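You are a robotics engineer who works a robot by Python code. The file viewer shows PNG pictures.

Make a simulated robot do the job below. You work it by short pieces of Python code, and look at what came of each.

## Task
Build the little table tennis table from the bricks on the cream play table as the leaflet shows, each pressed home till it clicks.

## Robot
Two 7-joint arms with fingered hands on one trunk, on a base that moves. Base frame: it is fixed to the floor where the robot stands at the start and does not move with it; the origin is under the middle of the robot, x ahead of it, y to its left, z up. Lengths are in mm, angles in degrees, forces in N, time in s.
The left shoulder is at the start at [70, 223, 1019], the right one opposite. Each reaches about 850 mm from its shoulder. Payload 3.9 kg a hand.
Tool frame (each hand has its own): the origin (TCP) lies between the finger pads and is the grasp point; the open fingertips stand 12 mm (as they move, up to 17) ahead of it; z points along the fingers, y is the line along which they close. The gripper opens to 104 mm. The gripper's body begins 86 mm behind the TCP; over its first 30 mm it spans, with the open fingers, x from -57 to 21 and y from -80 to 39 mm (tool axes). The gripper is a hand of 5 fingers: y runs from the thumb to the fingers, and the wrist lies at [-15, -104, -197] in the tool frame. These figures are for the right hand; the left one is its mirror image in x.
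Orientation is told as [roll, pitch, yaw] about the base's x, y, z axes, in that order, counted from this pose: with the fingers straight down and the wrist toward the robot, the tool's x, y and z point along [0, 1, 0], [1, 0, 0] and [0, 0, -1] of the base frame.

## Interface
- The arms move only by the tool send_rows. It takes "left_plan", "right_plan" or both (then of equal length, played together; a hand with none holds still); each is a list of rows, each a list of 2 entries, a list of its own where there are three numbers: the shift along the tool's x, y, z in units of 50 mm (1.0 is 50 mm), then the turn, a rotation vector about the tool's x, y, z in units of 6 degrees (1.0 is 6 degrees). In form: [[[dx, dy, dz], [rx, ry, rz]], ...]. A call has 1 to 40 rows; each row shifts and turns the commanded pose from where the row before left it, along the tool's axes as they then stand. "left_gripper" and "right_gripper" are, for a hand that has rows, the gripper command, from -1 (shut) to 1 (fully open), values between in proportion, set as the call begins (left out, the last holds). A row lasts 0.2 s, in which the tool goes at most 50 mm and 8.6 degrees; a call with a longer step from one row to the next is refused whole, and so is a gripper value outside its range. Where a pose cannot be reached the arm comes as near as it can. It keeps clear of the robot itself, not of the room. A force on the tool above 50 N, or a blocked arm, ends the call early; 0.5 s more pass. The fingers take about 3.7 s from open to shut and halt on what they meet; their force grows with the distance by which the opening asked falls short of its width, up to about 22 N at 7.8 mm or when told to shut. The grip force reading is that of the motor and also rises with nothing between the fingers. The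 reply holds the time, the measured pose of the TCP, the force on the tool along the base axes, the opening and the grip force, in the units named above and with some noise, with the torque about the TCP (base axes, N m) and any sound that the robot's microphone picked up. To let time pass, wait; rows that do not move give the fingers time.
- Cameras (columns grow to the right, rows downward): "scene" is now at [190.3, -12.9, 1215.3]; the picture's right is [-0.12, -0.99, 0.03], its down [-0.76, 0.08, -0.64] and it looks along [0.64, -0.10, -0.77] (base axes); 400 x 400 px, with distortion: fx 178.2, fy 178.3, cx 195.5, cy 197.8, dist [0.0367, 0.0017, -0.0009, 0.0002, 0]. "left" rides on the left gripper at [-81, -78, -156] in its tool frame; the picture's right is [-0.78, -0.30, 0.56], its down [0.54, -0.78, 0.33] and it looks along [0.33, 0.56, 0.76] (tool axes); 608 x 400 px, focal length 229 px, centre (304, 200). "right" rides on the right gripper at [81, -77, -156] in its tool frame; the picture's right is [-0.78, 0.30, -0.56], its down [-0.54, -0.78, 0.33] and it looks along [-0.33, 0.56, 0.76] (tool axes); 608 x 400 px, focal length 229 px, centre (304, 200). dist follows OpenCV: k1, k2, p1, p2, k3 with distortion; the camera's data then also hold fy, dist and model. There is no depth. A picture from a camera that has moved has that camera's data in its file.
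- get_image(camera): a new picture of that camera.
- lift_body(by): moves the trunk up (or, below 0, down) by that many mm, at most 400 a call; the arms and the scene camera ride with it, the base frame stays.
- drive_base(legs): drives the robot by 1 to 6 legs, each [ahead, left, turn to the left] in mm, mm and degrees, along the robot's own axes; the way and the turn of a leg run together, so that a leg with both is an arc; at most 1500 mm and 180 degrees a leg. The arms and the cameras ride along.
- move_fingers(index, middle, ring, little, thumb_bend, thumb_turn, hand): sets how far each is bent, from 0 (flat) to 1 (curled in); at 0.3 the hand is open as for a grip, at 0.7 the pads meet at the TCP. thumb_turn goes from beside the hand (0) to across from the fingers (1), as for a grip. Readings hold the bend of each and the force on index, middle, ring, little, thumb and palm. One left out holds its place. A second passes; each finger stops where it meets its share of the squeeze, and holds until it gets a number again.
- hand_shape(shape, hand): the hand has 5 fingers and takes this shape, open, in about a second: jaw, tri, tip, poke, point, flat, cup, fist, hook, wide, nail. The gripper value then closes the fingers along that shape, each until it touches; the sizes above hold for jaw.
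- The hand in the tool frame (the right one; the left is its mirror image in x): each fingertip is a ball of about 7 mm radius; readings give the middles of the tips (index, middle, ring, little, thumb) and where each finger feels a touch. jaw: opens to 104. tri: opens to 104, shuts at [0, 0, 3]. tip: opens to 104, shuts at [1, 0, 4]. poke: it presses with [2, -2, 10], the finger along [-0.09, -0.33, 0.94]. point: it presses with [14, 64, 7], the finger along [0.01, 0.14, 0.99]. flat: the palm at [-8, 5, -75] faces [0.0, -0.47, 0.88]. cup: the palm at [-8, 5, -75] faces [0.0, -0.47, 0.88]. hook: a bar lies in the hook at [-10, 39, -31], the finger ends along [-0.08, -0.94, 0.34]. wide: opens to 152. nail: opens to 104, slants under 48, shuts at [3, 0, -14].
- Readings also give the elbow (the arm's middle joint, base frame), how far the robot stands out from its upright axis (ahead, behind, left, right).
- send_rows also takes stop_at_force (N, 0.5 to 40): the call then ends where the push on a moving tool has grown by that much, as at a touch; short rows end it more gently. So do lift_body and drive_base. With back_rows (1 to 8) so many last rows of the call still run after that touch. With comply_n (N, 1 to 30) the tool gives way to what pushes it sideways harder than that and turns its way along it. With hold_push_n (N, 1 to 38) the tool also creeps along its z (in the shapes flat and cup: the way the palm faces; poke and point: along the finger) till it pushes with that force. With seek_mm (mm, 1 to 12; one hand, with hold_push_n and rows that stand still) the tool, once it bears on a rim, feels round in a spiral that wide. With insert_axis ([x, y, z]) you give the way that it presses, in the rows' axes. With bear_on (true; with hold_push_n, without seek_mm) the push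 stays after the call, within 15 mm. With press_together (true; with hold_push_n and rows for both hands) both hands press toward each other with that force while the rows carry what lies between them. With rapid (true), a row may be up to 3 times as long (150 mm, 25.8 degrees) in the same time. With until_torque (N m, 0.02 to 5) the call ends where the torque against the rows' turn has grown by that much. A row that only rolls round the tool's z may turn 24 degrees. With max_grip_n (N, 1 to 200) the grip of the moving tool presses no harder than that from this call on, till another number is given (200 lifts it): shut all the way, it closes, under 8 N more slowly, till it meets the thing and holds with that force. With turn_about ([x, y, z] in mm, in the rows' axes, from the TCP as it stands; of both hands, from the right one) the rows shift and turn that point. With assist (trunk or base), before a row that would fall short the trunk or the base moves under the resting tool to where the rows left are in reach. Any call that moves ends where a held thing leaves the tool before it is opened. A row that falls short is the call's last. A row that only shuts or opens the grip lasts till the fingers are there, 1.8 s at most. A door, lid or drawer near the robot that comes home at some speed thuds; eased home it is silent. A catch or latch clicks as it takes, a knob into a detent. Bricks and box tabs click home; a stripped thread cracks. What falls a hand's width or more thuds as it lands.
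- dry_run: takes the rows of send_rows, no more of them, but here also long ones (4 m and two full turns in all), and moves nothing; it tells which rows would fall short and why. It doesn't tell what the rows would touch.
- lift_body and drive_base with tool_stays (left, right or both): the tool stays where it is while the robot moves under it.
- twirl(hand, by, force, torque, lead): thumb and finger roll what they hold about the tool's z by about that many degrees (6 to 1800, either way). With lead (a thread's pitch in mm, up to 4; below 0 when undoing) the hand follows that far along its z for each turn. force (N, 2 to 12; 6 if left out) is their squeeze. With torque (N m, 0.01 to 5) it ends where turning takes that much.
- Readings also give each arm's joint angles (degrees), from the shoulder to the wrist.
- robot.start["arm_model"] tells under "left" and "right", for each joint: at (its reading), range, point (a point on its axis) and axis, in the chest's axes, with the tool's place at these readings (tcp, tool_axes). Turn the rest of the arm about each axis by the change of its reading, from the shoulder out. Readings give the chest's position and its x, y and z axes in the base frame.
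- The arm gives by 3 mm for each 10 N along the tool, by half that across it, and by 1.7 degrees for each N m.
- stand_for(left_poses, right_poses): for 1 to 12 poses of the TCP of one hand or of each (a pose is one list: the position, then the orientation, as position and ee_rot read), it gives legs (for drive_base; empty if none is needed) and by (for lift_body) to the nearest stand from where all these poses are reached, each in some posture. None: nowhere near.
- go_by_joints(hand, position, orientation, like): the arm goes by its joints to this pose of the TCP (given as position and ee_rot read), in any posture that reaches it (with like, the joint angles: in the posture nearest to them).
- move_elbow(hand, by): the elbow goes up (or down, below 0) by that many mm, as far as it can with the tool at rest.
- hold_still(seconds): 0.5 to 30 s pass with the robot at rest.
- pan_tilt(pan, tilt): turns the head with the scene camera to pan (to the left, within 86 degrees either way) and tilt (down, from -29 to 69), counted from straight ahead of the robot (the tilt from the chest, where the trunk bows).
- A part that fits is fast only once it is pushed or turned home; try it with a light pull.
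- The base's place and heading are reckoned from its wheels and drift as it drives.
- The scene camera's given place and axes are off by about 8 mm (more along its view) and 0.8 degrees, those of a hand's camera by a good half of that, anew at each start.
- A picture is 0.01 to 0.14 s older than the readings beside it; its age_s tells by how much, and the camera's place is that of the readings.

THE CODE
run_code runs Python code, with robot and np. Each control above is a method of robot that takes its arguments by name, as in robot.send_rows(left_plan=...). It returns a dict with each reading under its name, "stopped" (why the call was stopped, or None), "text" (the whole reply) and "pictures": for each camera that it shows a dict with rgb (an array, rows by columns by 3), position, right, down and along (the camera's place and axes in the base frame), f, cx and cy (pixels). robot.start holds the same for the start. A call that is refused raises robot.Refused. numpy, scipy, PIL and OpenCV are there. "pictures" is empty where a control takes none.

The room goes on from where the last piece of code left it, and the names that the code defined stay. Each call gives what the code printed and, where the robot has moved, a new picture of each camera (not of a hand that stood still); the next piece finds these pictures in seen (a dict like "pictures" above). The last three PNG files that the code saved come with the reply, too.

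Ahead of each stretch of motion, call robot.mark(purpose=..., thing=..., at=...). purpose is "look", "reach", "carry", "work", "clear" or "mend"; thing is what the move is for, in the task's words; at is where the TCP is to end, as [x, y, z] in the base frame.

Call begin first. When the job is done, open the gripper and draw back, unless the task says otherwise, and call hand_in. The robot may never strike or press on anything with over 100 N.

Request:
begin()

```text
The code runs in /workdir/runs/start0.
time_s: 0.0
left_position: [488.8, 112.8, 985.5]
left_ee_rot: [-0.1, 0.1, -0.1]
left_ft_force: [-0.1, 0.2, 0.0]
left_ft_torque: [0.01, 0.0, -0.02]
left_finger_gap: 103.6
left_gripper_force: 0.0
left_shape: jaw
left_bend: [0.3, 0.3, 0.3, 0.3, 0.3, 0.97]
left_finger forces: [0.1, 0.0, 0.0, 0.0, 0.0, 0.0]
left_fingertips: [[-5.3, 58.2, 2.5], [11.6, 59.0, 4.0], [28.2, 59.2, 0.1], [42.6, 57.2, -19.1], [-0.5, -59.0, 2.8]]
left_joint angles: [99.0, 31.3, -52.5, 116.7, 63.6, -115.2, 68.0]
left_elbow: [357.7, 378.1, 1014.8]
right_position: [419.7, -278.3, 1003.7]
right_ee_rot: [0.0, 0.1, 0.1]
right_ft_force: [0.2, 0.0, -1.2]
right_ft_torque: [0.02, 0.03, 0.02]
right_finger_gap: 103.8
right_gripper_force: 0.0
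right_shape: jaw
right_bend: [0.3, 0.3, 0.3, 0.3, 0.3, 0.97]
right_finger forces: [0.1, 0.0, 0.1, 0.1, 0.1, 0.0]
right_fingertips: [[6.4, 57.8, 3.0], [-10.2, 58.8, 4.4], [-28.3, 58.9, -0.2], [-43.5, 57.4, -18.9], [0.3, -58.8, 3.0]]
right_joint angles: [11.5, 121.8, 26.9, 127.9, 101.6, -63.5, 52.5]
right_elbow: [90.2, -495.3, 1196.6]
trunk travel left (down, up): [-147.0, 244.0]
robot x, y, heading: [0.8, 0.8, -0.1]
stands out: [564.0, 433.0, 455.0, 578.0]
chest position: [33.6, -0.5, 1026.6]
chest axes: [[0.9772, 0.0002, -0.2122], [0.0, 1.0, 0.0008], [0.2122, -0.0008, 0.9772]]
head pan, tilt: [-7.2, 37.8]
at 0 s; pictures: scene, right, left
```

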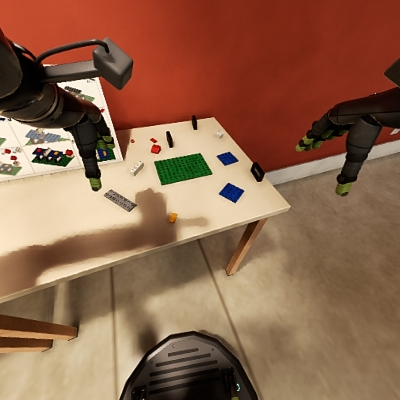

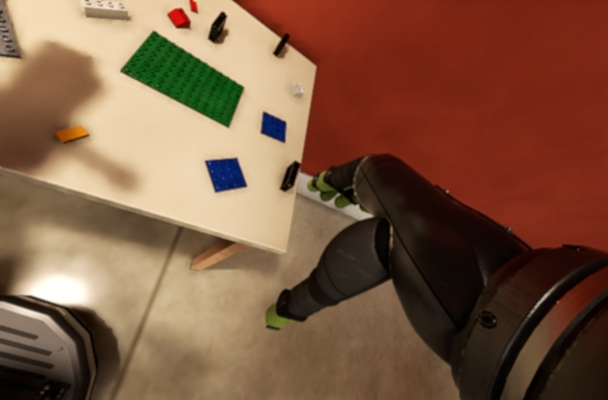

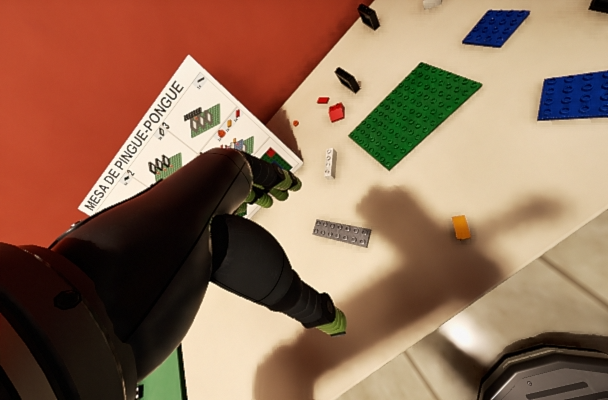

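```python
from PIL import Image
import cv2, json
print(robot.start.keys())
for k,p in robot.start['pictures'].items():
    print(k,{a:(b if a!='rgb' else b.shape) for a,b in p.items()})
print(json.dumps(robot.start['arm_model'],default=str))
def save(p,name,box=None,s=3):
    im=p['rgb'] if isinstance(p,dict) else p
    im=Image.fromarray(np.asarray(im).astype(np.uint8))
    if box: im=im.crop(box)
    im=im.resize((int(im.width*s),int(im.height*s)),Image.LANCZOS); im.save(name)
P=robot.start['pictures']
save(P['scene'],'a.png',(0,50,300,260),4)
save(P['left'],'b.png',(60,0,608,280),2.5)
save(P['right'],'c.png',(0,0,330,260),3.5)
print([x for x in dir(robot) if not x.startswith('_')])
```

```text
dict_keys(['stopped', 'text', 'time_s', 'left_position', 'left_ee_rot', 'left_ft_force', 'left_ft_torque', 'left_finger_gap', 'left_gripper_force', 'left_shape', 'left_bend', 'left_finger forces', 'left_fingertips', 'left_joint angles', 'left_elbow', 'right_position', 'right_ee_rot', 'right_ft_force', 'right_ft_torque', 'right_finger_gap', 'right_gripper_force', 'right_shape', 'right_bend', 'right_finger forces', 'right_fingertips', 'right_joint angles', 'right_elbow', 'trunk travel left (down, up)', 'robot x, y, heading', 'stands out', 'chest position', 'chest axes', 'head pan, tilt', 'pictures', 'arm_model'])
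scene {'position': array([ 190.3,  -12.9, 1215.3]), 'right': array([-0.1228, -0.9921,  0.0259]), 'down': array([-0.7621,  0.0776, -0.6427]), 'along': array([ 0.6357, -0.0987, -0.7656]), 'f': 178.2, 'cx': 195.5, 'cy': 197.8, 'fy': 178.3, 'dist': array([ 0.0367,  0.0017, -0.0009,  0.0002,  0.    ]), 'model': 'radial', 'age_s': 0.029, 'rgb': (400, 400, 3)}
right {'position': array([ 340.8, -194.4, 1159.9]), 'right': array([ 0.2967, -0.7763,  0.5562]), 'down': array([-0.7773, -0.5346, -0.3316]), 'along': array([ 0.5548, -0.3339, -0.7621]), 'f': 229.0, 'cx': 304.0, 'cy': 200.0, 'age_s': 0.039, 'rgb': (400, 608, 3)}
left {'position': array([ 410.5,   31.3, 1140.1]), 'right': array([-0.2972, -0.7753, -0.5572]), 'down': array([-0.7782,  0.5348, -0.3291]), 'along': array([ 0.5532,  0.3358, -0.7623]), 'f': 229.0, 'cx': 304.0, 'cy': 200.0, 'age_s': 0.056, 'rgb': (400, 608, 3)}
{"left": {"at": [99.02, 31.26, -52.49, 116.7, 63.56, -115.23, 68.03], "range": [[-66.0, 170.0], [-23.0, 147.0], [-147.0, 147.0], [2.0, 144.0], [-164.0, 164.0], [-115.0, 115.0], [-172.0, 172.0]], "point": [[38.4, 154.4, 0.3], [38.4, 223.9, 0.2], [121.3, 274.9, 13.5], [321.1, 380.3, 57.8], [329.1, 302.3, 118.0], [308.0, 129.9, 228.0], [349.7, 129.9, 192.1]], "axis": [[-0.0002, -1.0, 0.0008], [-0.1584, 0.0008, 0.9874], [-0.8441, -0.5189, -0.135], [0.4375, -0.5212, -0.7327], [0.1024, 0.8385, -0.5352], [-0.6051, -0.3745, -0.7026], [-0.7579, 0.0007, 0.6524]], "slides": [false, false, false, false, false, false, false], "tcp": [452.0, 114.8, 57.5], "tool_axes": [[0.0002, 1.0, -0.0008], [0.9771, -0.0001, 0.2127], [0.2127, -0.0008, -0.9771]]}, "right": {"at": [11.45, 121.78, 26.86, 127.88, 101.63, -63.46, 52.51], "range": [[-66.0, 170.0], [-23.0, 147.0], [-147.0, 147.0], [2.0, 144.0], [-164.0, 164.0], [-115.0, 115.0],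 [-172.0, 172.0]], "point": [[38.3, -152.7, 0.5], [38.3, -222.2, 0.6], [27.9, -305.7, 51.3], [19.7, -495.8, 180.9], [95.0, -437.6, 207.6], [237.7, -291.7, 232.3], [279.4, -291.7, 196.4]], "axis": [[-0.0002, -1.0, 0.0008], [-0.9798, 0.0, -0.2], [-0.1055, -0.8496, 0.5167], [-0.5944, 0.4705, 0.6522], [0.694, 0.7098, 0.1205], [0.5177, -0.6083, 0.6016], [0.7577, -0.0006, -0.6526]], "slides": [false, false, false, false, false, false, false], "tcp": [381.6, -276.8, 61.7], "tool_axes": [[0.0001, 1.0, -0.0007], [0.9772, 0.0, 0.2124], [0.2124, -0.0007, -0.9772]]}}
['Refused', 'start']
at 0 s; pictures: a.png, b.png, c.png
```

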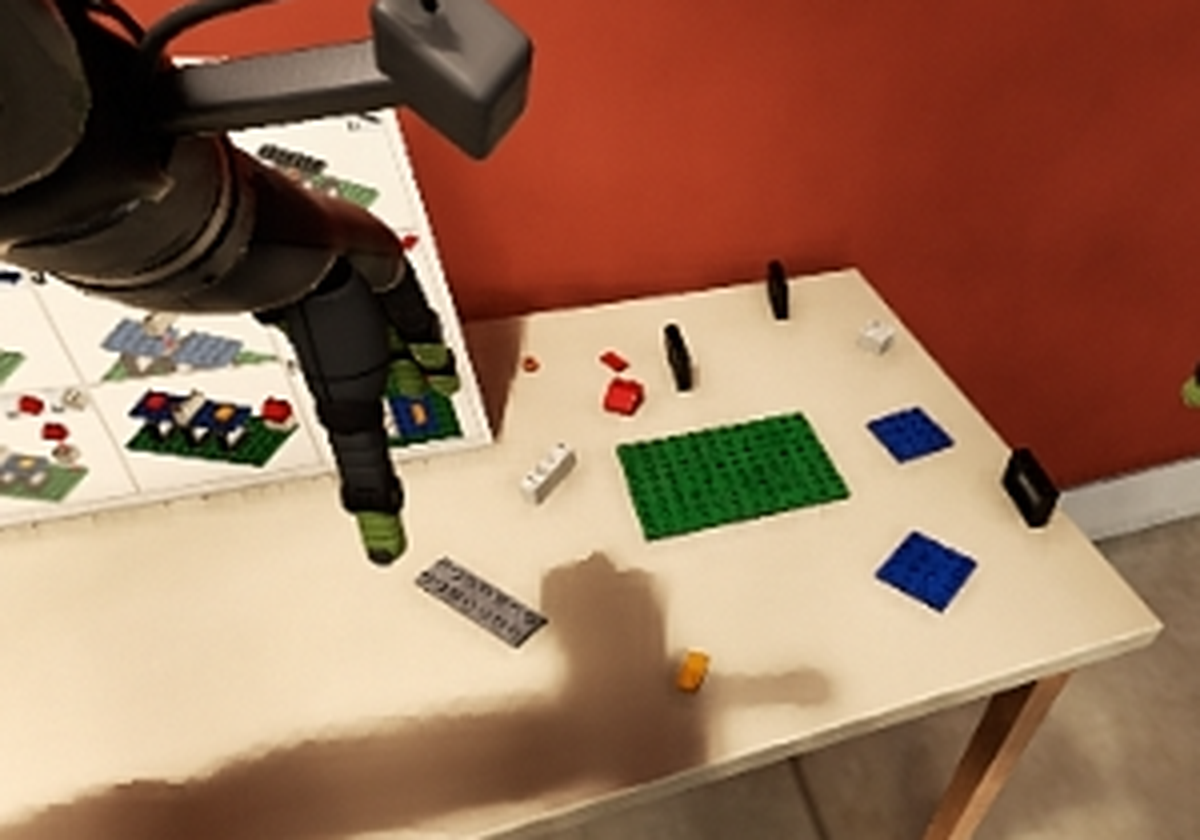

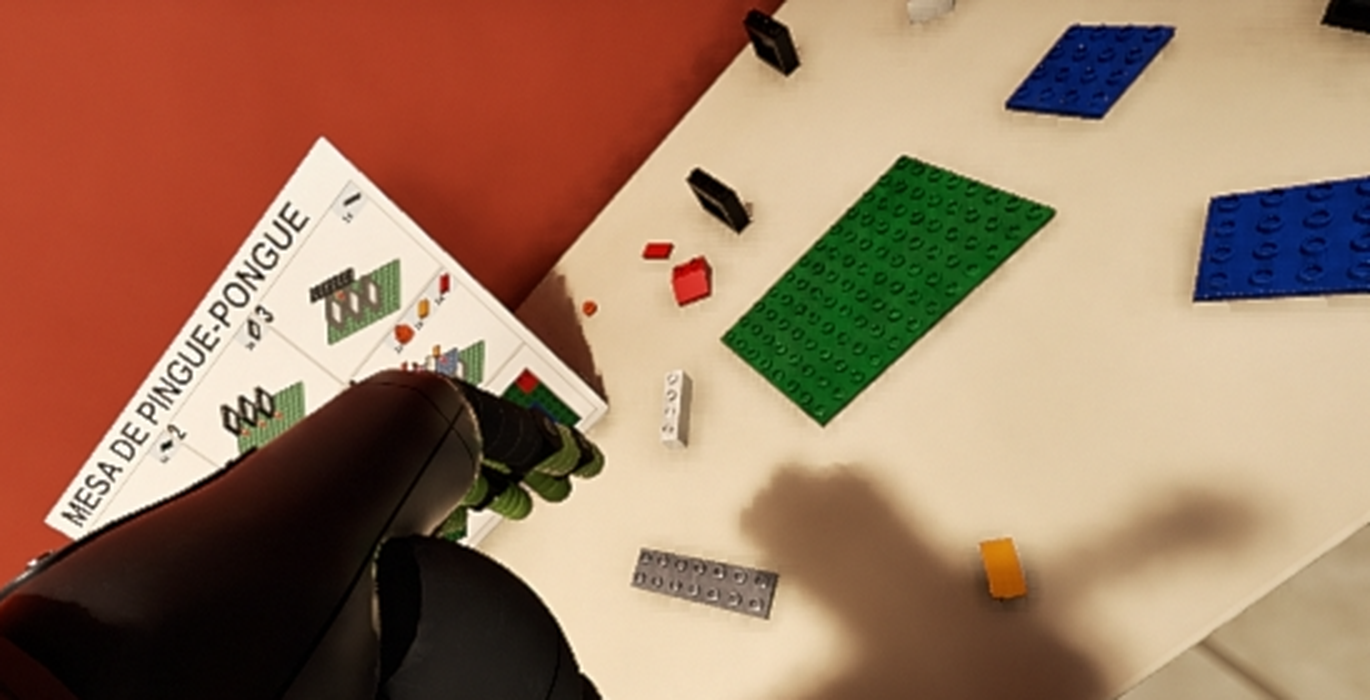

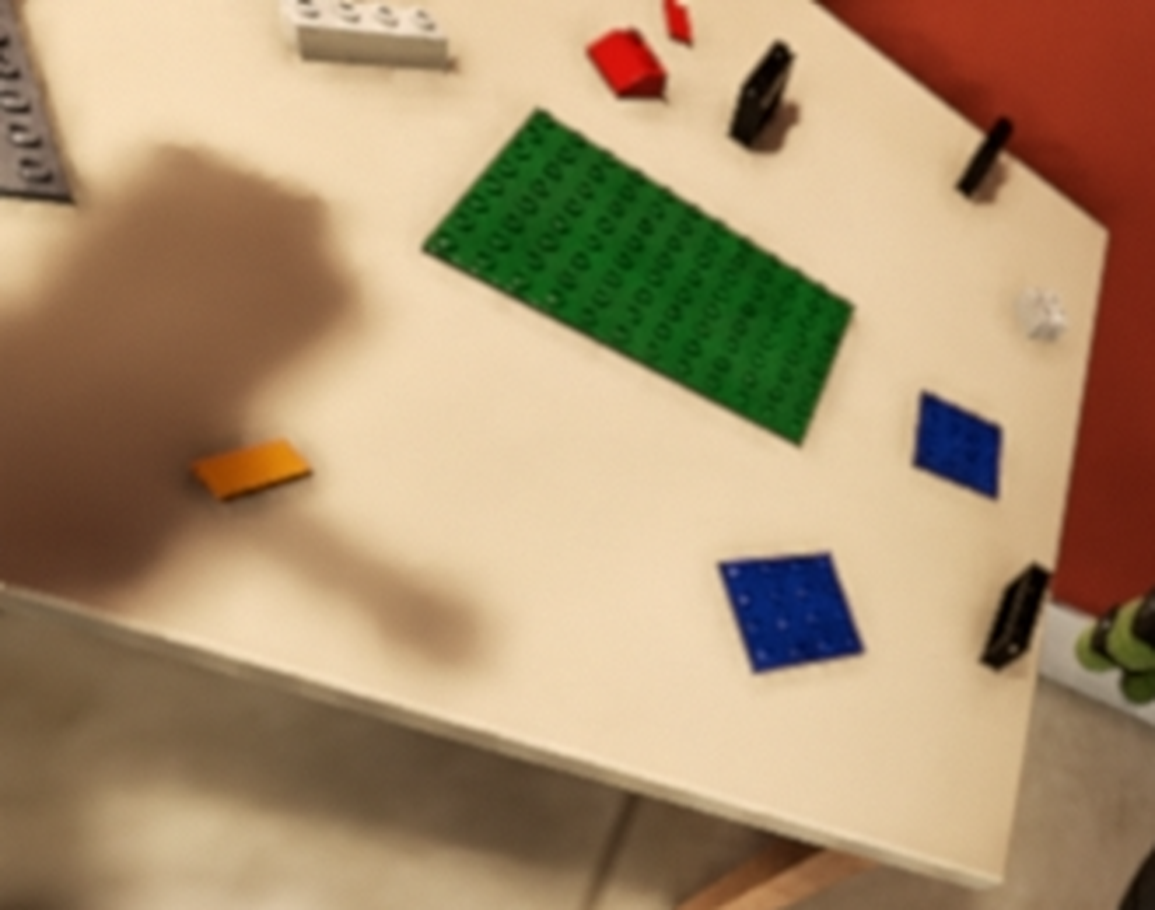

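```python
from scipy.spatial.transform import Rotation as Rot
from scipy.optimize import least_squares
np.set_printoptions(precision=2,suppress=True,linewidth=160)
def camR(p): return np.array([p['right'],p['down'],p['along']]).T
def ray(p,uv):
    uv=np.array(uv,float)
    if 'dist' in p and p['dist'] is not None:
        K=np.array([[p['f'],0,p['cx']],[0,p.get('fy',p['f']),p['cy']],[0,0,1]])
        n=cv2.undistortPoints(uv.reshape(1,1,2),K,np.array(p['dist'])).ravel()
    else: n=np.array([(uv[0]-p['cx'])/p['f'],(uv[1]-p['cy'])/p['f']])
    d=camR(p)@np.array([n[0],n[1],1.]); return np.array(p['position'],float),d/np.linalg.norm(d)
def proj(p,X):
    X=np.atleast_2d(np.array(X,float)); c=(X-p['position'])@camR(p)
    x=c[:,0]/c[:,2]; y=c[:,1]/c[:,2]
    if 'dist' in p and p['dist'] is not None:
        k1,k2,p1,p2,k3=p['dist']; r=x*x+y*y; s=1+k1*r+k2*r*r+k3*r**3
        x,y=x*s+2*p1*x*y+p2*(r+2*x*x), y*s+p1*(r+2*y*y)+2*p2*x*y
    return np.stack([p['f']*x+p['cx'],p.get('fy',p['f'])*y+p['cy']],1)
def tri(obs):
    A=np.zeros((3,3));b=np.zeros(3)
    for p,uv in obs:
        o,d=ray(p,uv);M=np.eye(3)-np.outer(d,d);A+=M;b+=M@o
    X=np.linalg.solve(A,b)
    return X,[float(np.round(np.linalg.norm(proj(p,X)[0]-uv),1)) for p,uv in obs]
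def onz(p,uv,z):
    o,d=ray(p,uv);return o+d*(z-o[2])/d[2]
S0,L0,R0=P['scene'],P['left'],P['right']
fs=lambda u,v:(u/4-.5,v/4+50-.5); fl=lambda u,v:(u/2.5+60-.5,v/2.5-.5); fr=lambda u,v:(u/3.5-.5,v/3.5-.5)
for s,l,r in [((615,446),(721,340),(540,107)),((803,412),(902,154),(854,305)),((851,495),(1056,211),(801,446)),((647,541),(824,427),(421,247))]:
    print(tri([(S0,fs(*s)),(L0,fl(*l)),(R0,fr(*r))]), tri([(L0,fl(*l)),(R0,fr(*r))]))
print('leaf BR',tri([(S0,fs(494,442)),(L0,fl(607,407))]))
print('table corner',tri([(S0,fs(856,268)),(R0,fr(1107,232))]),tri([(S0,fs(1161,624)),(R0,fr(1001,878))]))
```

```text
(array([745.88,  56.64, 779.37]), [3.2, 4.3, 2.6]) (array([737.01,  47.85, 786.6 ]), [0.3, 0.3])
(array([ 773.98, -123.04,  787.86]), [2.0, 3.2, 2.0]) (array([ 771.49, -126.78,  789.1 ]), [0.8, 0.6])
(array([ 657.85, -149.88,  783.33]), [2.0, 4.2, 1.6]) (array([ 655.76, -153.11,  786.3 ]), [0.8, 0.6])
(array([623.51,  30.04, 777.39]), [2.7, 4.5, 1.8]) (array([618.14,  23.04, 785.96]), [0.1, 0.1])
leaf BR (array([741.81, 163.8 , 797.72]), [2.7, 4.3])
table corner (array([1125.97, -239.7 ,  752.8 ]), [1.0, 1.7]) (array([ 503.49, -370.2 ,  762.03]), [0.0, 0.0])
at 0 s; pictures: none, as the robot has not moved
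```

```python
z0=770
BR=onz(L0,fl(607,407),z0+3); print(BR, onz(S0,fs(494,442),z0+3), onz(S0,fs(0,527),z0+3))
def leafres(x):
    yaw,tilt,w,h=x
    u=np.array([-np.sin(yaw),np.cos(yaw),0]); n=np.array([np.cos(yaw),np.sin(yaw),0])
    v=n*np.cos(tilt)+np.array([0,0,np.sin(tilt)])
    return np.r_[proj(L0,BR+h*v)[0]-fl(322,137),proj(L0,BR+h*v+w*u)[0]-fl(45,520)]
r=least_squares(leafres,[0.2,1,400,300]);print(np.degrees(r.x[:2]),r.x[2:],r.fun)
for nm,uv in dict(frameA=(745,232),frameB=(790,75),white=(675,420),grey=(705,583),orange=(1003,570),redslope=(691,283),redtile=(657,250),ball=(590,308),clear=(930,10),blue1=(1090,70)).items():
    print(nm,onz(L0,fl(*uv),z0+3))
for nm,uv in dict(frameC=(995,668),blue2=(790,610),c1=(1107,232),c2=(1001,878),c3=(0,585),c4=(810,0)).items(): print(nm,onz(R0,fr(*uv),z0))
R_ref=np.array([[0,1,0],[1,0,0],[0,0,-1]],float).T
def Rof(e): return Rot.from_euler('xyz',e,degrees=True).as_matrix()@R_ref
def eof(R): return Rot.from_matrix(R@R_ref.T).as_euler('xyz',degrees=True)
st=robot.start
for h in('left','right'):
    R=Rof(st[h+'_ee_rot']);p=P[h]
    print(h,R.T@(p['position']-st[h+'_position']),(R.T@camR(p)).T.round(4).tolist())
```

```text
[766.93 163.5  773.  ] [773.67 184.11 773.  ] [690.25 552.28 773.  ]
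[11.16 61.67] [410.83 290.55] [-0. -0. -0. -0.]
frameA [833.36 -16.89 773.  ]
frameB [ 962.71 -130.38  773.  ]
white [708.16 113.24 773.  ]
grey [570.87 147.56 773.  ]
orange [490.05  -9.19 773.  ]
redslope [825.9   43.59 773.  ]
redtile [893.19  52.99 773.  ]
ball [891.94 138.46 773.  ]
clear [ 900.88 -226.44  773.  ]
blue1 [ 744.09 -236.58  773.  ]
frameC [ 615.33 -313.18  770.  ]
blue2 [ 571.5  -196.79  770.  ]
c1 [1082.55 -238.18  770.  ]
c2 [ 500.27 -366.65  770.  ]
c3 [414.17  13.84 770.  ]
c4 [1025.83   34.93  770.  ]
left [ -81.91  -78.43 -154.32] [[-0.7748, -0.2949, 0.5591], [0.534, -0.7786, 0.3295], [0.3381, 0.5539, 0.7607]]
right [  84.04  -79.03 -156.06] [[-0.7768, 0.2944, -0.5567], [-0.5332, -0.7777, 0.333], [-0.3349, 0.5555, 0.7611]]
at 0 s; pictures: none, as the robot has not moved
```

```python
AM=robot.start['arm_model']
last=dict(robot.start)
def fk(h,q,full=False):
    m=AM[h];R=np.eye(3);t=np.zeros(3);pts=[]
    for i in range(7):
        a=np.array(m['axis'][i]);a=a/np.linalg.norm(a);p=np.array(m['point'][i])
        pts.append(R@p+t)
        th=np.radians(q[i]-m['at'][i]);K=np.array([[0,-a[2],a[1]],[a[2],0,-a[0]],[-a[1],a[0],0]])
        Ri=np.eye(3)+np.sin(th)*K+(1-np.cos(th))*K@K
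        t=t+R@(p-Ri@p);R=R@Ri
    out=(R@np.array(m['tcp'])+t,R@np.array(m['tool_axes']).T)
    return out+(pts,) if full else out
def chest(r=None):
    r=r or last; return np.array(r['chest position']),np.array(r['chest axes']).T
def ik(h,pos,R,q0=None,ch=None,w=0.02):
    cp,cR=ch or chest(); p=cR.T@(np.array(pos)-cp);Rc=cR.T@R
    rg=np.array(AM[h]['range']);q0=np.clip(np.array(last[h+'_joint angles'] if q0 is None else q0,float),rg[:,0]+1,rg[:,1]-1)
    def res(q):
        a,b=fk(h,q);return np.r_[a-p,Rot.from_matrix(b@Rc.T).as_rotvec()*200,w*(q-q0)]
    r=least_squares(res,q0,bounds=(rg[:,0],rg[:,1]),max_nfev=60);return r.x,np.linalg.norm(r.fun[:6])
def pose(h,r=None):
    r=r or last; return np.array(r[h+'_position'],float),Rof(r[h+'_ee_rot'])
CAM={'left':(np.array([-81,-78,-156.]),Rof(st['left_ee_rot']).T@camR(L0)),'right':(np.array([81,-77,-156.]),Rof(st['right_ee_rot']).T@camR(R0))}
def camat(h,pos,R):
    c,M=CAM[h];M=R@M;return dict(position=np.array(pos)+R@c,right=M[:,0],down=M[:,1],along=M[:,2],f=229.,cx=304.,cy=200.)
maskL=np.zeros((400,608),np.uint8)
cv2.fillPoly(maskL,[np.array([(0,238),(50,242),(100,207),(205,148),(240,146),(300,175),(305,190),(260,215),(300,275),(347,315),(345,340),(300,330),(210,290),(180,345),(140,400),(0,400)])],1)
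free=np.pad(1-maskL,1);sdL=(cv2.distanceTransform(free,cv2.DIST_L2,3)-cv2.distanceTransform(1-free,cv2.DIST_L2,3))[1:-1,1:-1]
yaw,tilt,LW,LH=r.x
lu=np.array([-np.sin(yaw),np.cos(yaw),0]); ln0=np.array([np.cos(yaw),np.sin(yaw),0]); lv=ln0*np.cos(tilt)+np.array([0,0,np.sin(tilt)]); lN=np.cross(lv,lu)
print(lN)
G=np.array([BR+a*LW*lu+b*LH*lv for a in np.linspace(0.02,0.98,7) for b in np.linspace(0.02,0.88,5)])
hp=np.array([[-5,62,8],[43,62,-12],[0,-62,8],[28,66,5],[-81,-78,-156],[15,-104,-197],[10,70,-60]])
def score(x):
    pos=x[:3];R=Rof(x[3:]);c=camat('left',pos,R)
    if (((G-c['position'])@c['along'])<30).any(): return 1e3
    uv=proj(c,G);ui=np.clip(uv,0,[607,399]);sd=sdL[ui[:,1].astype(int),ui[:,0].astype(int)]-np.linalg.norm(uv-ui,axis=1)
    J=np.stack([proj(c,G+lu)-uv,proj(c,G+lv)-uv],2);sv=np.linalg.svd(J,compute_uv=False)[:,1]
    H=pos+hp@R.T
    pen=np.clip(4-sd,0,None).sum()*0.02+np.clip(55-(H-BR)@lN,0,None).sum()*0.05+np.clip(850-H[:,2],0,None).sum()*0.05
    ang=np.degrees(Rot.from_matrix(R@R_ref.T).magnitude())
    return -(sv.min()+sv.mean())/2+pen+0.002*ang
from scipy.optimize import differential_evolution
o=differential_evolution(score,[(450,800),(150,600),(850,1150),(-50,50),(-70,20),(-40,70)],seed=1,maxiter=150,tol=1e-3,polish=False)
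print(o.x,o.fun,ik('left',o.x[:3],Rof(o.x[3:])));c=camat('left',o.x[:3],Rof(o.x[3:]));print(c['position'],proj(c,G[[0,4,30,34]]))
```

```text
[-0.86 -0.17  0.47]
[ 702.65  527.01 1038.91    5.86  -21.1   -16.91] -0.6869200846874609 (array([103.44,  47.96, -36.99,  39.26,  73.48, -70.68, -36.29]), np.float64(0.05116611702380133))
[ 554.36  471.22 1147.89] [[603.95 117.25]
 [456.93   4.72]
 [426.33 349.31]
 [279.29 236.72]]
at 0 s; pictures: none, as the robot has not moved
```

```python
from scipy.spatial.transform import Slerp
import pickle
CMD={h:pose(h) for h in('left','right')}
LOG=[]
def upd(r,show=True,h=None):
    for k,v in r.items():
        if k not in('pictures',): last[k]=v
    LOG.append({k:v for k,v in r.items() if k!='pictures'})
    if show:
        hs=[h] if h else ['left','right']
        for h in hs: print(h,'t',r.get('time_s'),'pos',r.get(h+'_position'),'rot',r.get(h+'_ee_rot'),'F',r.get(h+'_ft_force'),'T',r.get(h+'_ft_torque'),'gap',r.get(h+'_finger_gap'),'gf',r.get(h+'_gripper_force'),'ff',r.get(h+'_finger forces'))
        ex={k:v for k,v in r.items() if k not in robot.start}
        if r.get('stopped') or ex: print('  STOP:',r.get('stopped'),ex)
    return r
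def rows_from(p0,R0_,poses):
    rows=[];p,R=np.array(p0,float),R0_
    for q,Q in poses:
        rows.append([(R.T@(q-p)/50).tolist(),(np.degrees(Rot.from_matrix(R.T@Q).as_rotvec())/6).tolist()]);p,R=q,Q
    return rows
def path(p0,R0_,wps,v=40,w=7.5,blend=True,n=None):
    ps=[np.array(p0,float)]+[np.array(a,float) for a,b in wps];Rs=[R0_]+[b for a,b in wps]
    d=[max(np.linalg.norm(ps[i+1]-ps[i])/v,np.degrees(Rot.from_matrix(Rs[i].T@Rs[i+1]).magnitude())/w,1e-3) for i in range(len(wps))]
    s=np.r_[0,np.cumsum(d)];T=s[-1]
    N=n or int(np.ceil(T+1.0))
    if N>=3: wt=np.ones(N);wt[0]=wt[-1]=0.5
    else: wt=np.ones(N)
    t=np.clip(np.cumsum(wt)/wt.sum()*T,0,T)
    sl=Slerp(s,Rot.from_matrix(np.array(Rs)));ps=np.array(ps)
    f=lambda x:np.array([np.interp(x,s,ps[:,k]) for k in range(3)])
    out=[]
    for x in t:
        b=min(0.5,x,T-x) if blend else 0
        out.append((np.mean([f(x+e) for e in np.linspace(-b,b,5)],0),sl(x).as_matrix()))
    return out
def move(h,wps,v=40,w=7.5,grip=None,dry=False,still=0,show=True,n=None,**kw):
    p0,R0_=CMD[h];ps=path(p0,R0_,wps,v,w,n=n);rows=rows_from(p0,R0_,ps)+[[[0,0,0],[0,0,0]]]*still
    if dry:
        r=robot.dry_run(**{h+'_plan':rows});print(r['text']);return r
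    a={h+'_plan':rows}
    if grip is not None:a[h+'_gripper']=float(grip)
    r=robot.send_rows(**a,**kw);upd(r,show,h)
    if r['stopped'] or 'hold_push_n' in kw or 'comply_n' in kw or np.linalg.norm(pose(h)[0]-ps[-1][0])>6: CMD[h]=pose(h)
    else: CMD[h]=ps[-1]
    return r
PICS={}
def shot(cam,name=None,n=4):
    rs=[robot.get_image(camera=cam) for i in range(n)]
    ps=[r['pictures'][cam] for r in rs];p=dict(ps[-1])
    p['rgb']=np.mean([q['rgb'].astype(np.float32) for q in ps],0)
    for k in('position','right','down','along'):p[k]=np.mean([q[k] for q in ps],0)
    p['cam']=cam
    for h in('left','right'):
        if h+'_position' in rs[0]:
            p[h+'_p']=np.mean([r[h+'_position'] for r in rs],0);p[h+'_R']=Rot.from_matrix(np.array([Rof(r[h+'_ee_rot']) for r in rs])).mean().as_matrix()
    p['read']={k:v for k,v in rs[-1].items() if k!='pictures'}
    if name:PICS[name]=p
    return p
r=robot.get_image(camera='left');print(r['text'],r.keys())
for c in('left','right','scene'): shot(c,'0'+c,6)
print(PICS['0left']['position'],L0['position'],PICS['0left']['read'].get('time_s'))
move('left',[([560,330,1040],Rof([3,-10,-8])),([700,525,1042],Rof([6,-21,-17]))],dry=True)
```

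```text
taken dict_keys(['stopped', 'text', 'taken', 'pictures'])
[ 410.5   31.3 1140.1] [ 410.5   31.3 1140.1] None
every row is in reach
left fingertips at the last pose, as now bent (base frame): [[749.0, 505.0, 1062.0], [754.0, 521.0, 1063.0], [758.0, 537.0, 1069.0], [752.0, 553.0, 1087.0], [646.0, 543.0, 1021.0]]
at 0 s; pictures: scene
```

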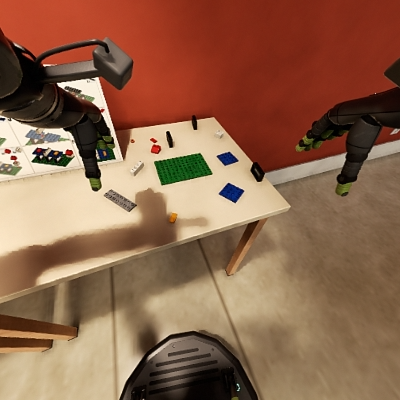

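```python
robot.mark(purpose='look',thing='leaflet',at=[700,525,1042])
move('left',[([560,330,1040],Rof([3,-10,-8])),([700,525,1042],Rof([6,-21,-17]))])
def shot(cam,name=None,n=4):
    ps=[robot.get_image(camera=cam)['pictures'][cam] for i in range(n)];p=dict(ps[-1])
    p['rgb']=np.mean([q['rgb'].astype(np.float32) for q in ps],0)
    p['sd']=float(np.std([q['rgb'].astype(np.float32) for q in ps],0).mean())
    p['cam']=cam;p['read']=dict(last);p['cmd']=dict(CMD)
    if name:PICS[name]=p
    return p
p=shot('left','leaf1',6);print(p['sd'],p['position'])
s=shot('scene','scene1',6)
def rect(p,o,u,v,W,H,s=3,interp=cv2.INTER_CUBIC):
    xs,ys=np.meshgrid((np.arange(int(W*s))+.5)/s,(np.arange(int(H*s))+.5)/s)
    X=np.array(o)+xs[...,None]*np.array(u)+ys[...,None]*np.array(v)
    uv=proj(p,X.reshape(-1,3)).reshape(xs.shape+(2,)).astype(np.float32)
    return np.clip(cv2.remap(p['rgb'].astype(np.float32),uv[...,0],uv[...,1],interp),0,255)
save(rect(p,BR+(LW+20)*lu+(LH+10)*lv,-lu,-lv,LW+40,LH+30,3.6,cv2.INTER_LANCZOS4),'a.png',s=1)
save(s,'b.png',(0,40,300,260),4)
```

```text
left t 3.9 pos [698.5, 527.6, 1043.1] rot [6.1, -21.1, -16.7] F [-0.6, 0.8, -0.2] T [0.0, -0.04, 0.01] gap 103.6 gf 0.0 ff [0.1, 0.0, 0.0, 0.0, 0.1, 0.0]
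  STOP: None {"left joints allow a turn about the tool's z of": [10.0, -110.0]}
4.717635631561279 [ 551.7  472.1 1152.9]
at 4 s; pictures: scene, left, a.png, b.png
```

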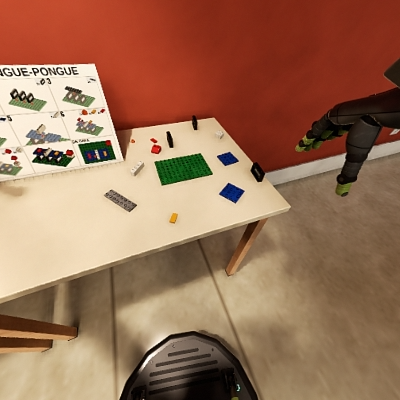

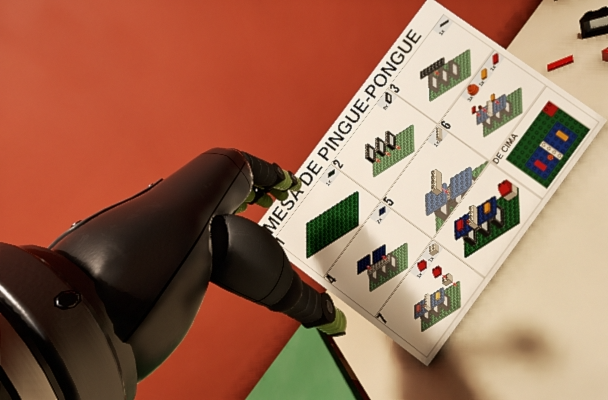

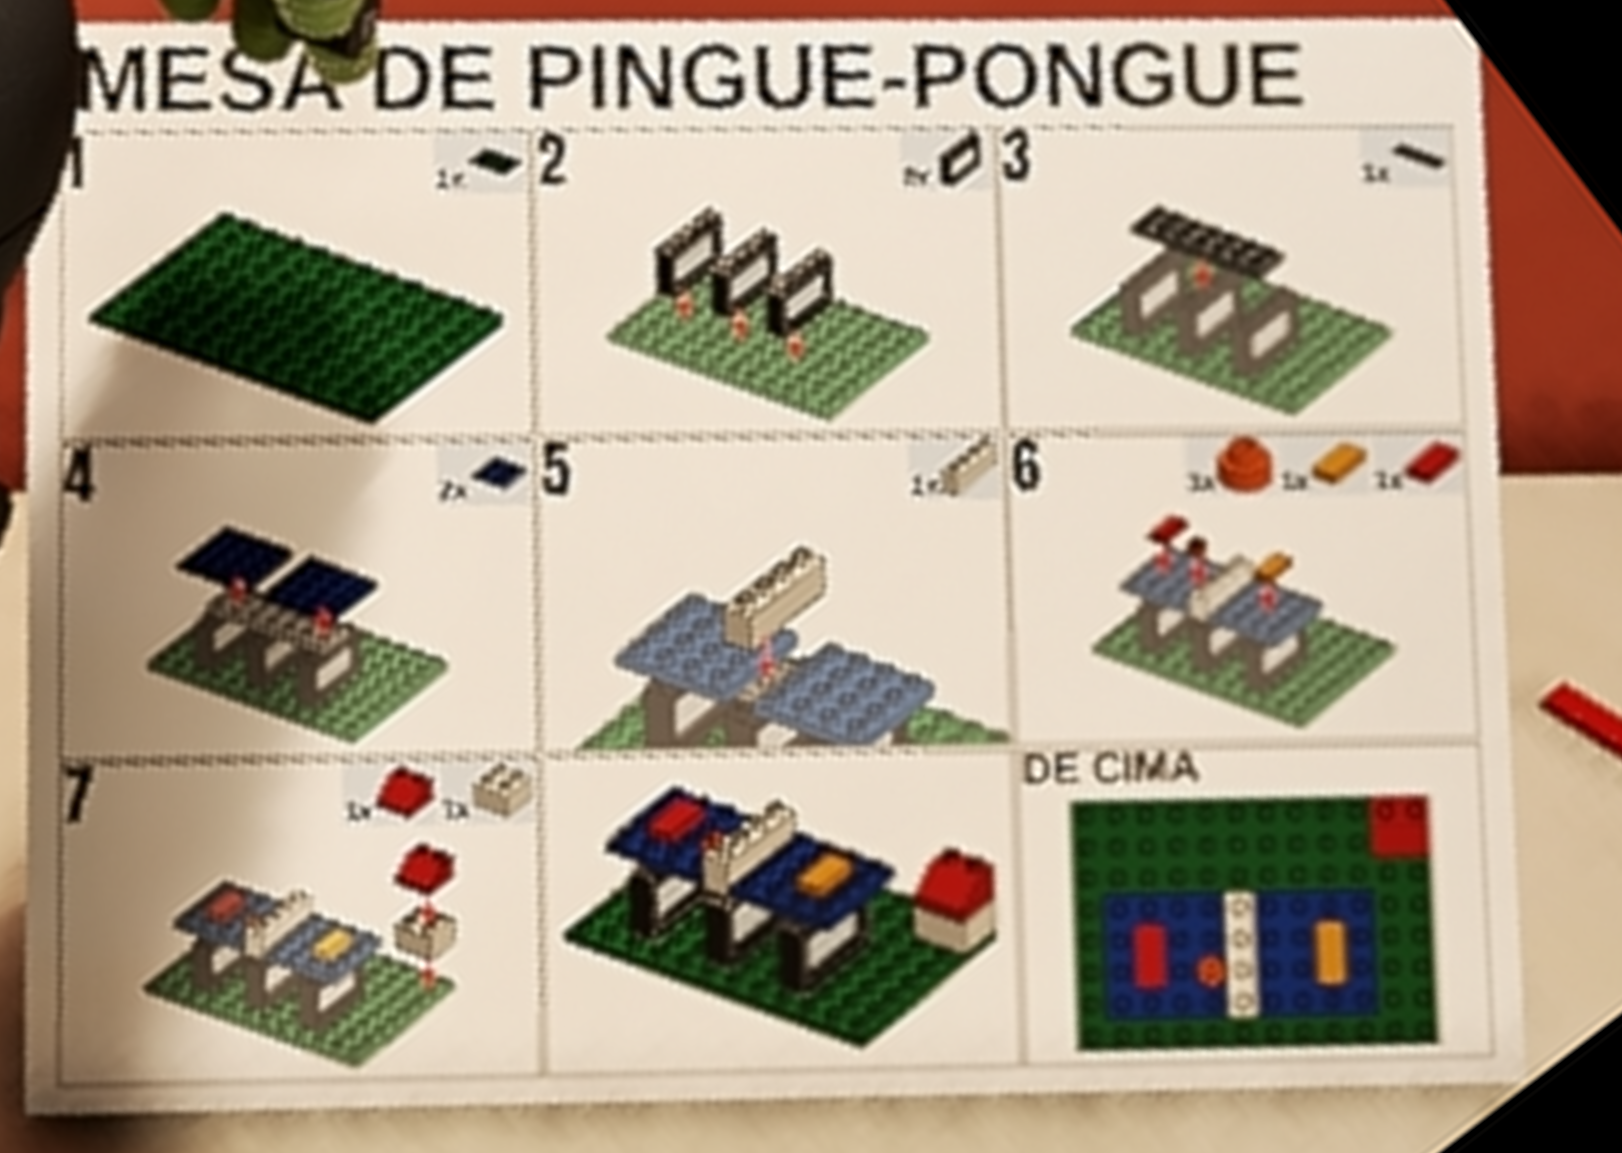

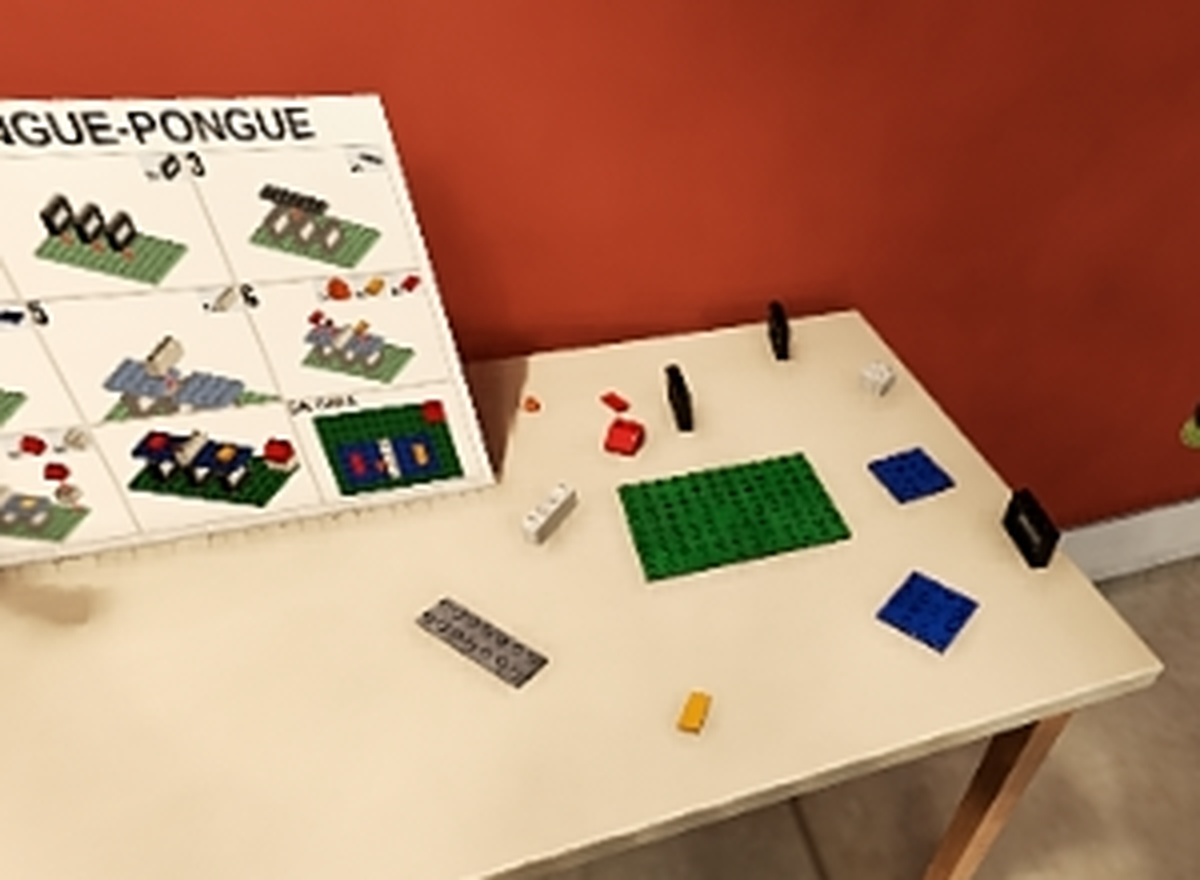

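```python
p=shot('left','leaf1',24)
big=rect(p,BR+(LW+20)*lu+(LH+10)*lv,-lu,-lv,LW+40,LH+30,7.2,cv2.INTER_LANCZOS4)
g=255*(big/255)**0.7
save(g,'a.png',(1140,340,2860,880),1)
save(g,'b.png',(1100,1500,2960,2140),1)
save(g,'c.png',(240,1000,2860,1500),0.75)
```

```text
at 4 s; pictures: a.png, b.png, c.png
```

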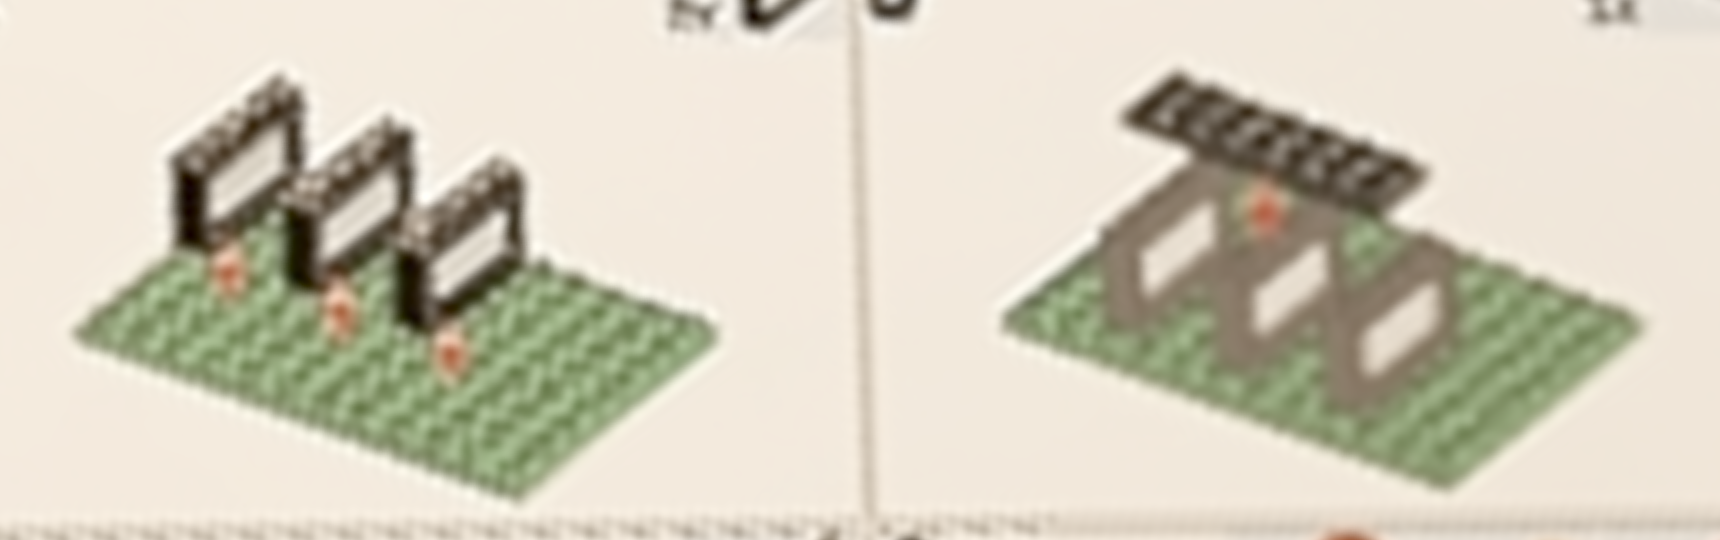

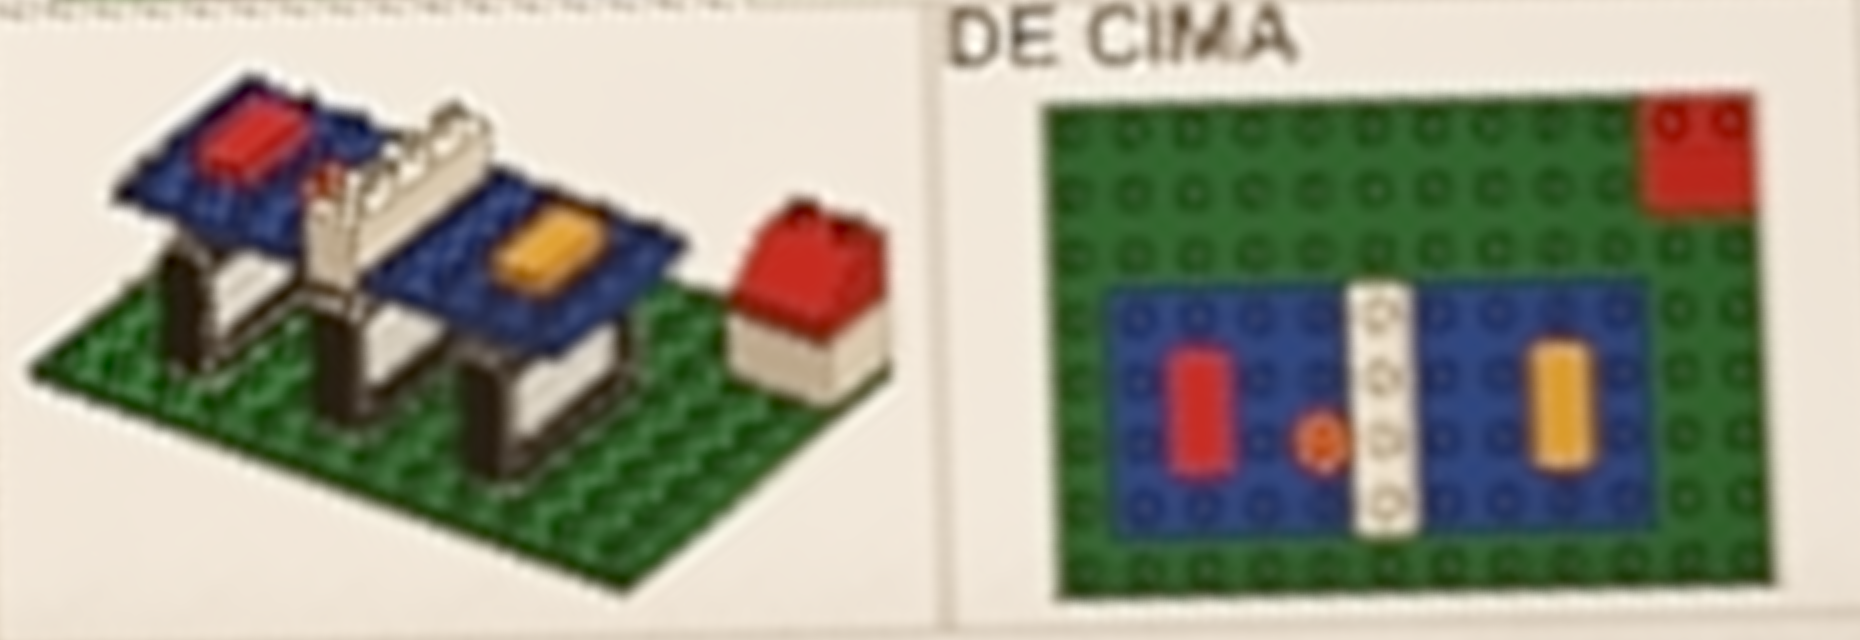

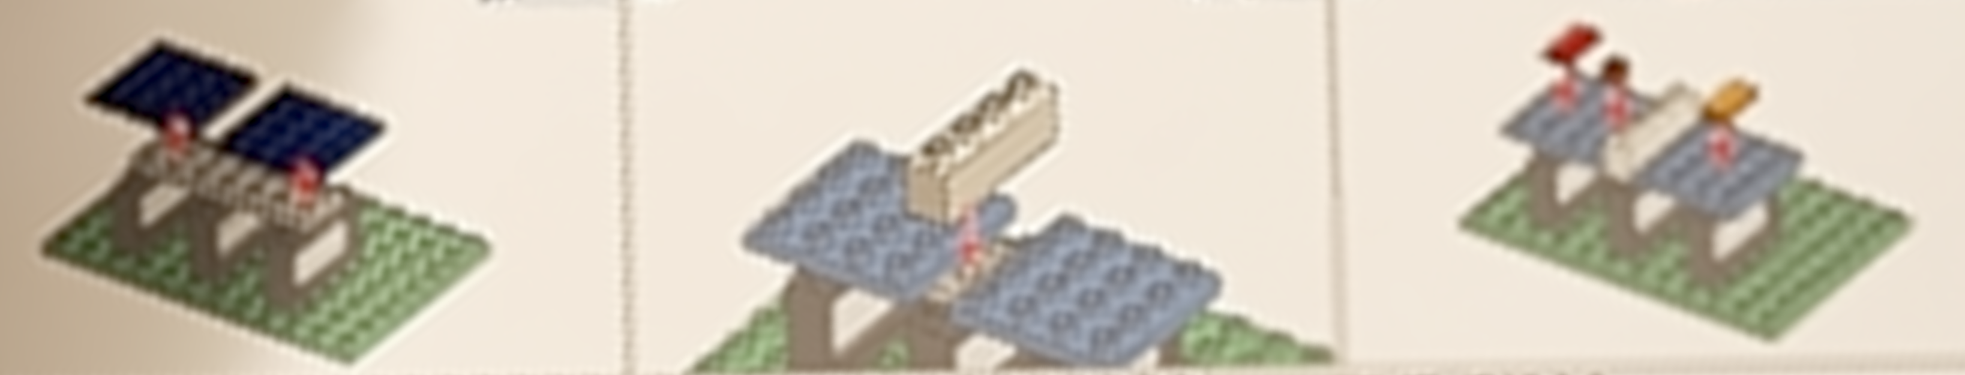

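```python
src=np.float32([[530,128],[1452,126],[1496,1055],[59,1084]])*2
# grid corners -> ideal
W3,H3=2800,1870
dst=np.float32([[W3/3,0],[W3,0],[W3,H3],[0,H3]])
Hm=cv2.getPerspectiveTransform(src,dst);gg=cv2.warpPerspective(g,Hm,(W3,H3),flags=cv2.INTER_CUBIC)
T=lambda pts:cv2.perspectiveTransform(np.float32(pts).reshape(-1,1,2),Hm).reshape(-1,2)
def aff(c):
    A=np.array([[0,0,1],[12,0,1],[12,8,1]],float);M=np.linalg.solve(A,c)
    ex,ey=M[0],M[1];s=np.hypot(ex[0],ey[0]);ez=np.array([0,-np.sqrt(s*s-ex[1]**2-ey[1]**2)]);print(ex,ey,ez)
    return lambda x,y,z:M[2]+x*ex+y*ey+z*ez
def drawbox(im,F,x0,x1,y0,y1,za,zb,col):
    for a,b in [((x0,y0,zb),(x1,y0,zb)),((x1,y0,zb),(x1,y1,zb)),((x1,y1,zb),(x0,y1,zb)),((x0,y1,zb),(x0,y0,zb)),((x0,y0,za),(x1,y0,za)),((x1,y0,za),(x1,y1,za)),((x0,y0,za),(x0,y0,zb)),((x1,y0,za),(x1,y0,zb)),((x1,y1,za),(x1,y1,zb))]:
        cv2.line(im,tuple(np.int32(F(*a))),tuple(np.int32(F(*b))),col,1,cv2.LINE_AA)
im=np.clip(gg,0,255).astype(np.uint8).copy()
F3=aff(T(np.array([[1000,318],[1447,486],[1645,322]])+[1140,340]))
F4=aff(T(np.array([[40,245],[352,360],[492,243]])/0.75+[240,1000]))
F8=aff(T(np.array([[27,370],[626,589],[892,370]])+[1100,1500]))
for F in(F3,F4,F8):
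    for c_ in(2,5,8):drawbox(im,F,c_,c_+1,1,5,0,2.4,(0,255,255))
drawbox(im,F3,2,9,2,4,4.7,4.9,(255,0,255));drawbox(im,F4,2,9,2,4,2.4,2.6,(255,0,255))
drawbox(im,F8,1,5,1,5,2.6,2.8,(255,255,0));drawbox(im,F8,6,10,1,5,2.6,2.8,(255,255,0));drawbox(im,F8,5,6,1,5,2.6,3.8,(255,0,255));drawbox(im,F8,10,12,6,8,0,1.2,(255,0,255))
save(im,'a.png',(1980,120,2720,620),2);save(im,'b.png',(130,760,870,1260),2);save(im,'c.png',(950,1280,1860,1860),1.7)
```

```text
[37.13 14.46] [ 26.09 -20.69] [  0.   -37.71]
[33.38 12.92] [ 22.92 -18.79] [  0.   -33.46]
[48.2  18.54] [ 33.44 -25.96] [  0.   -49.23]
at 4 s; pictures: a.png, b.png, c.png
```

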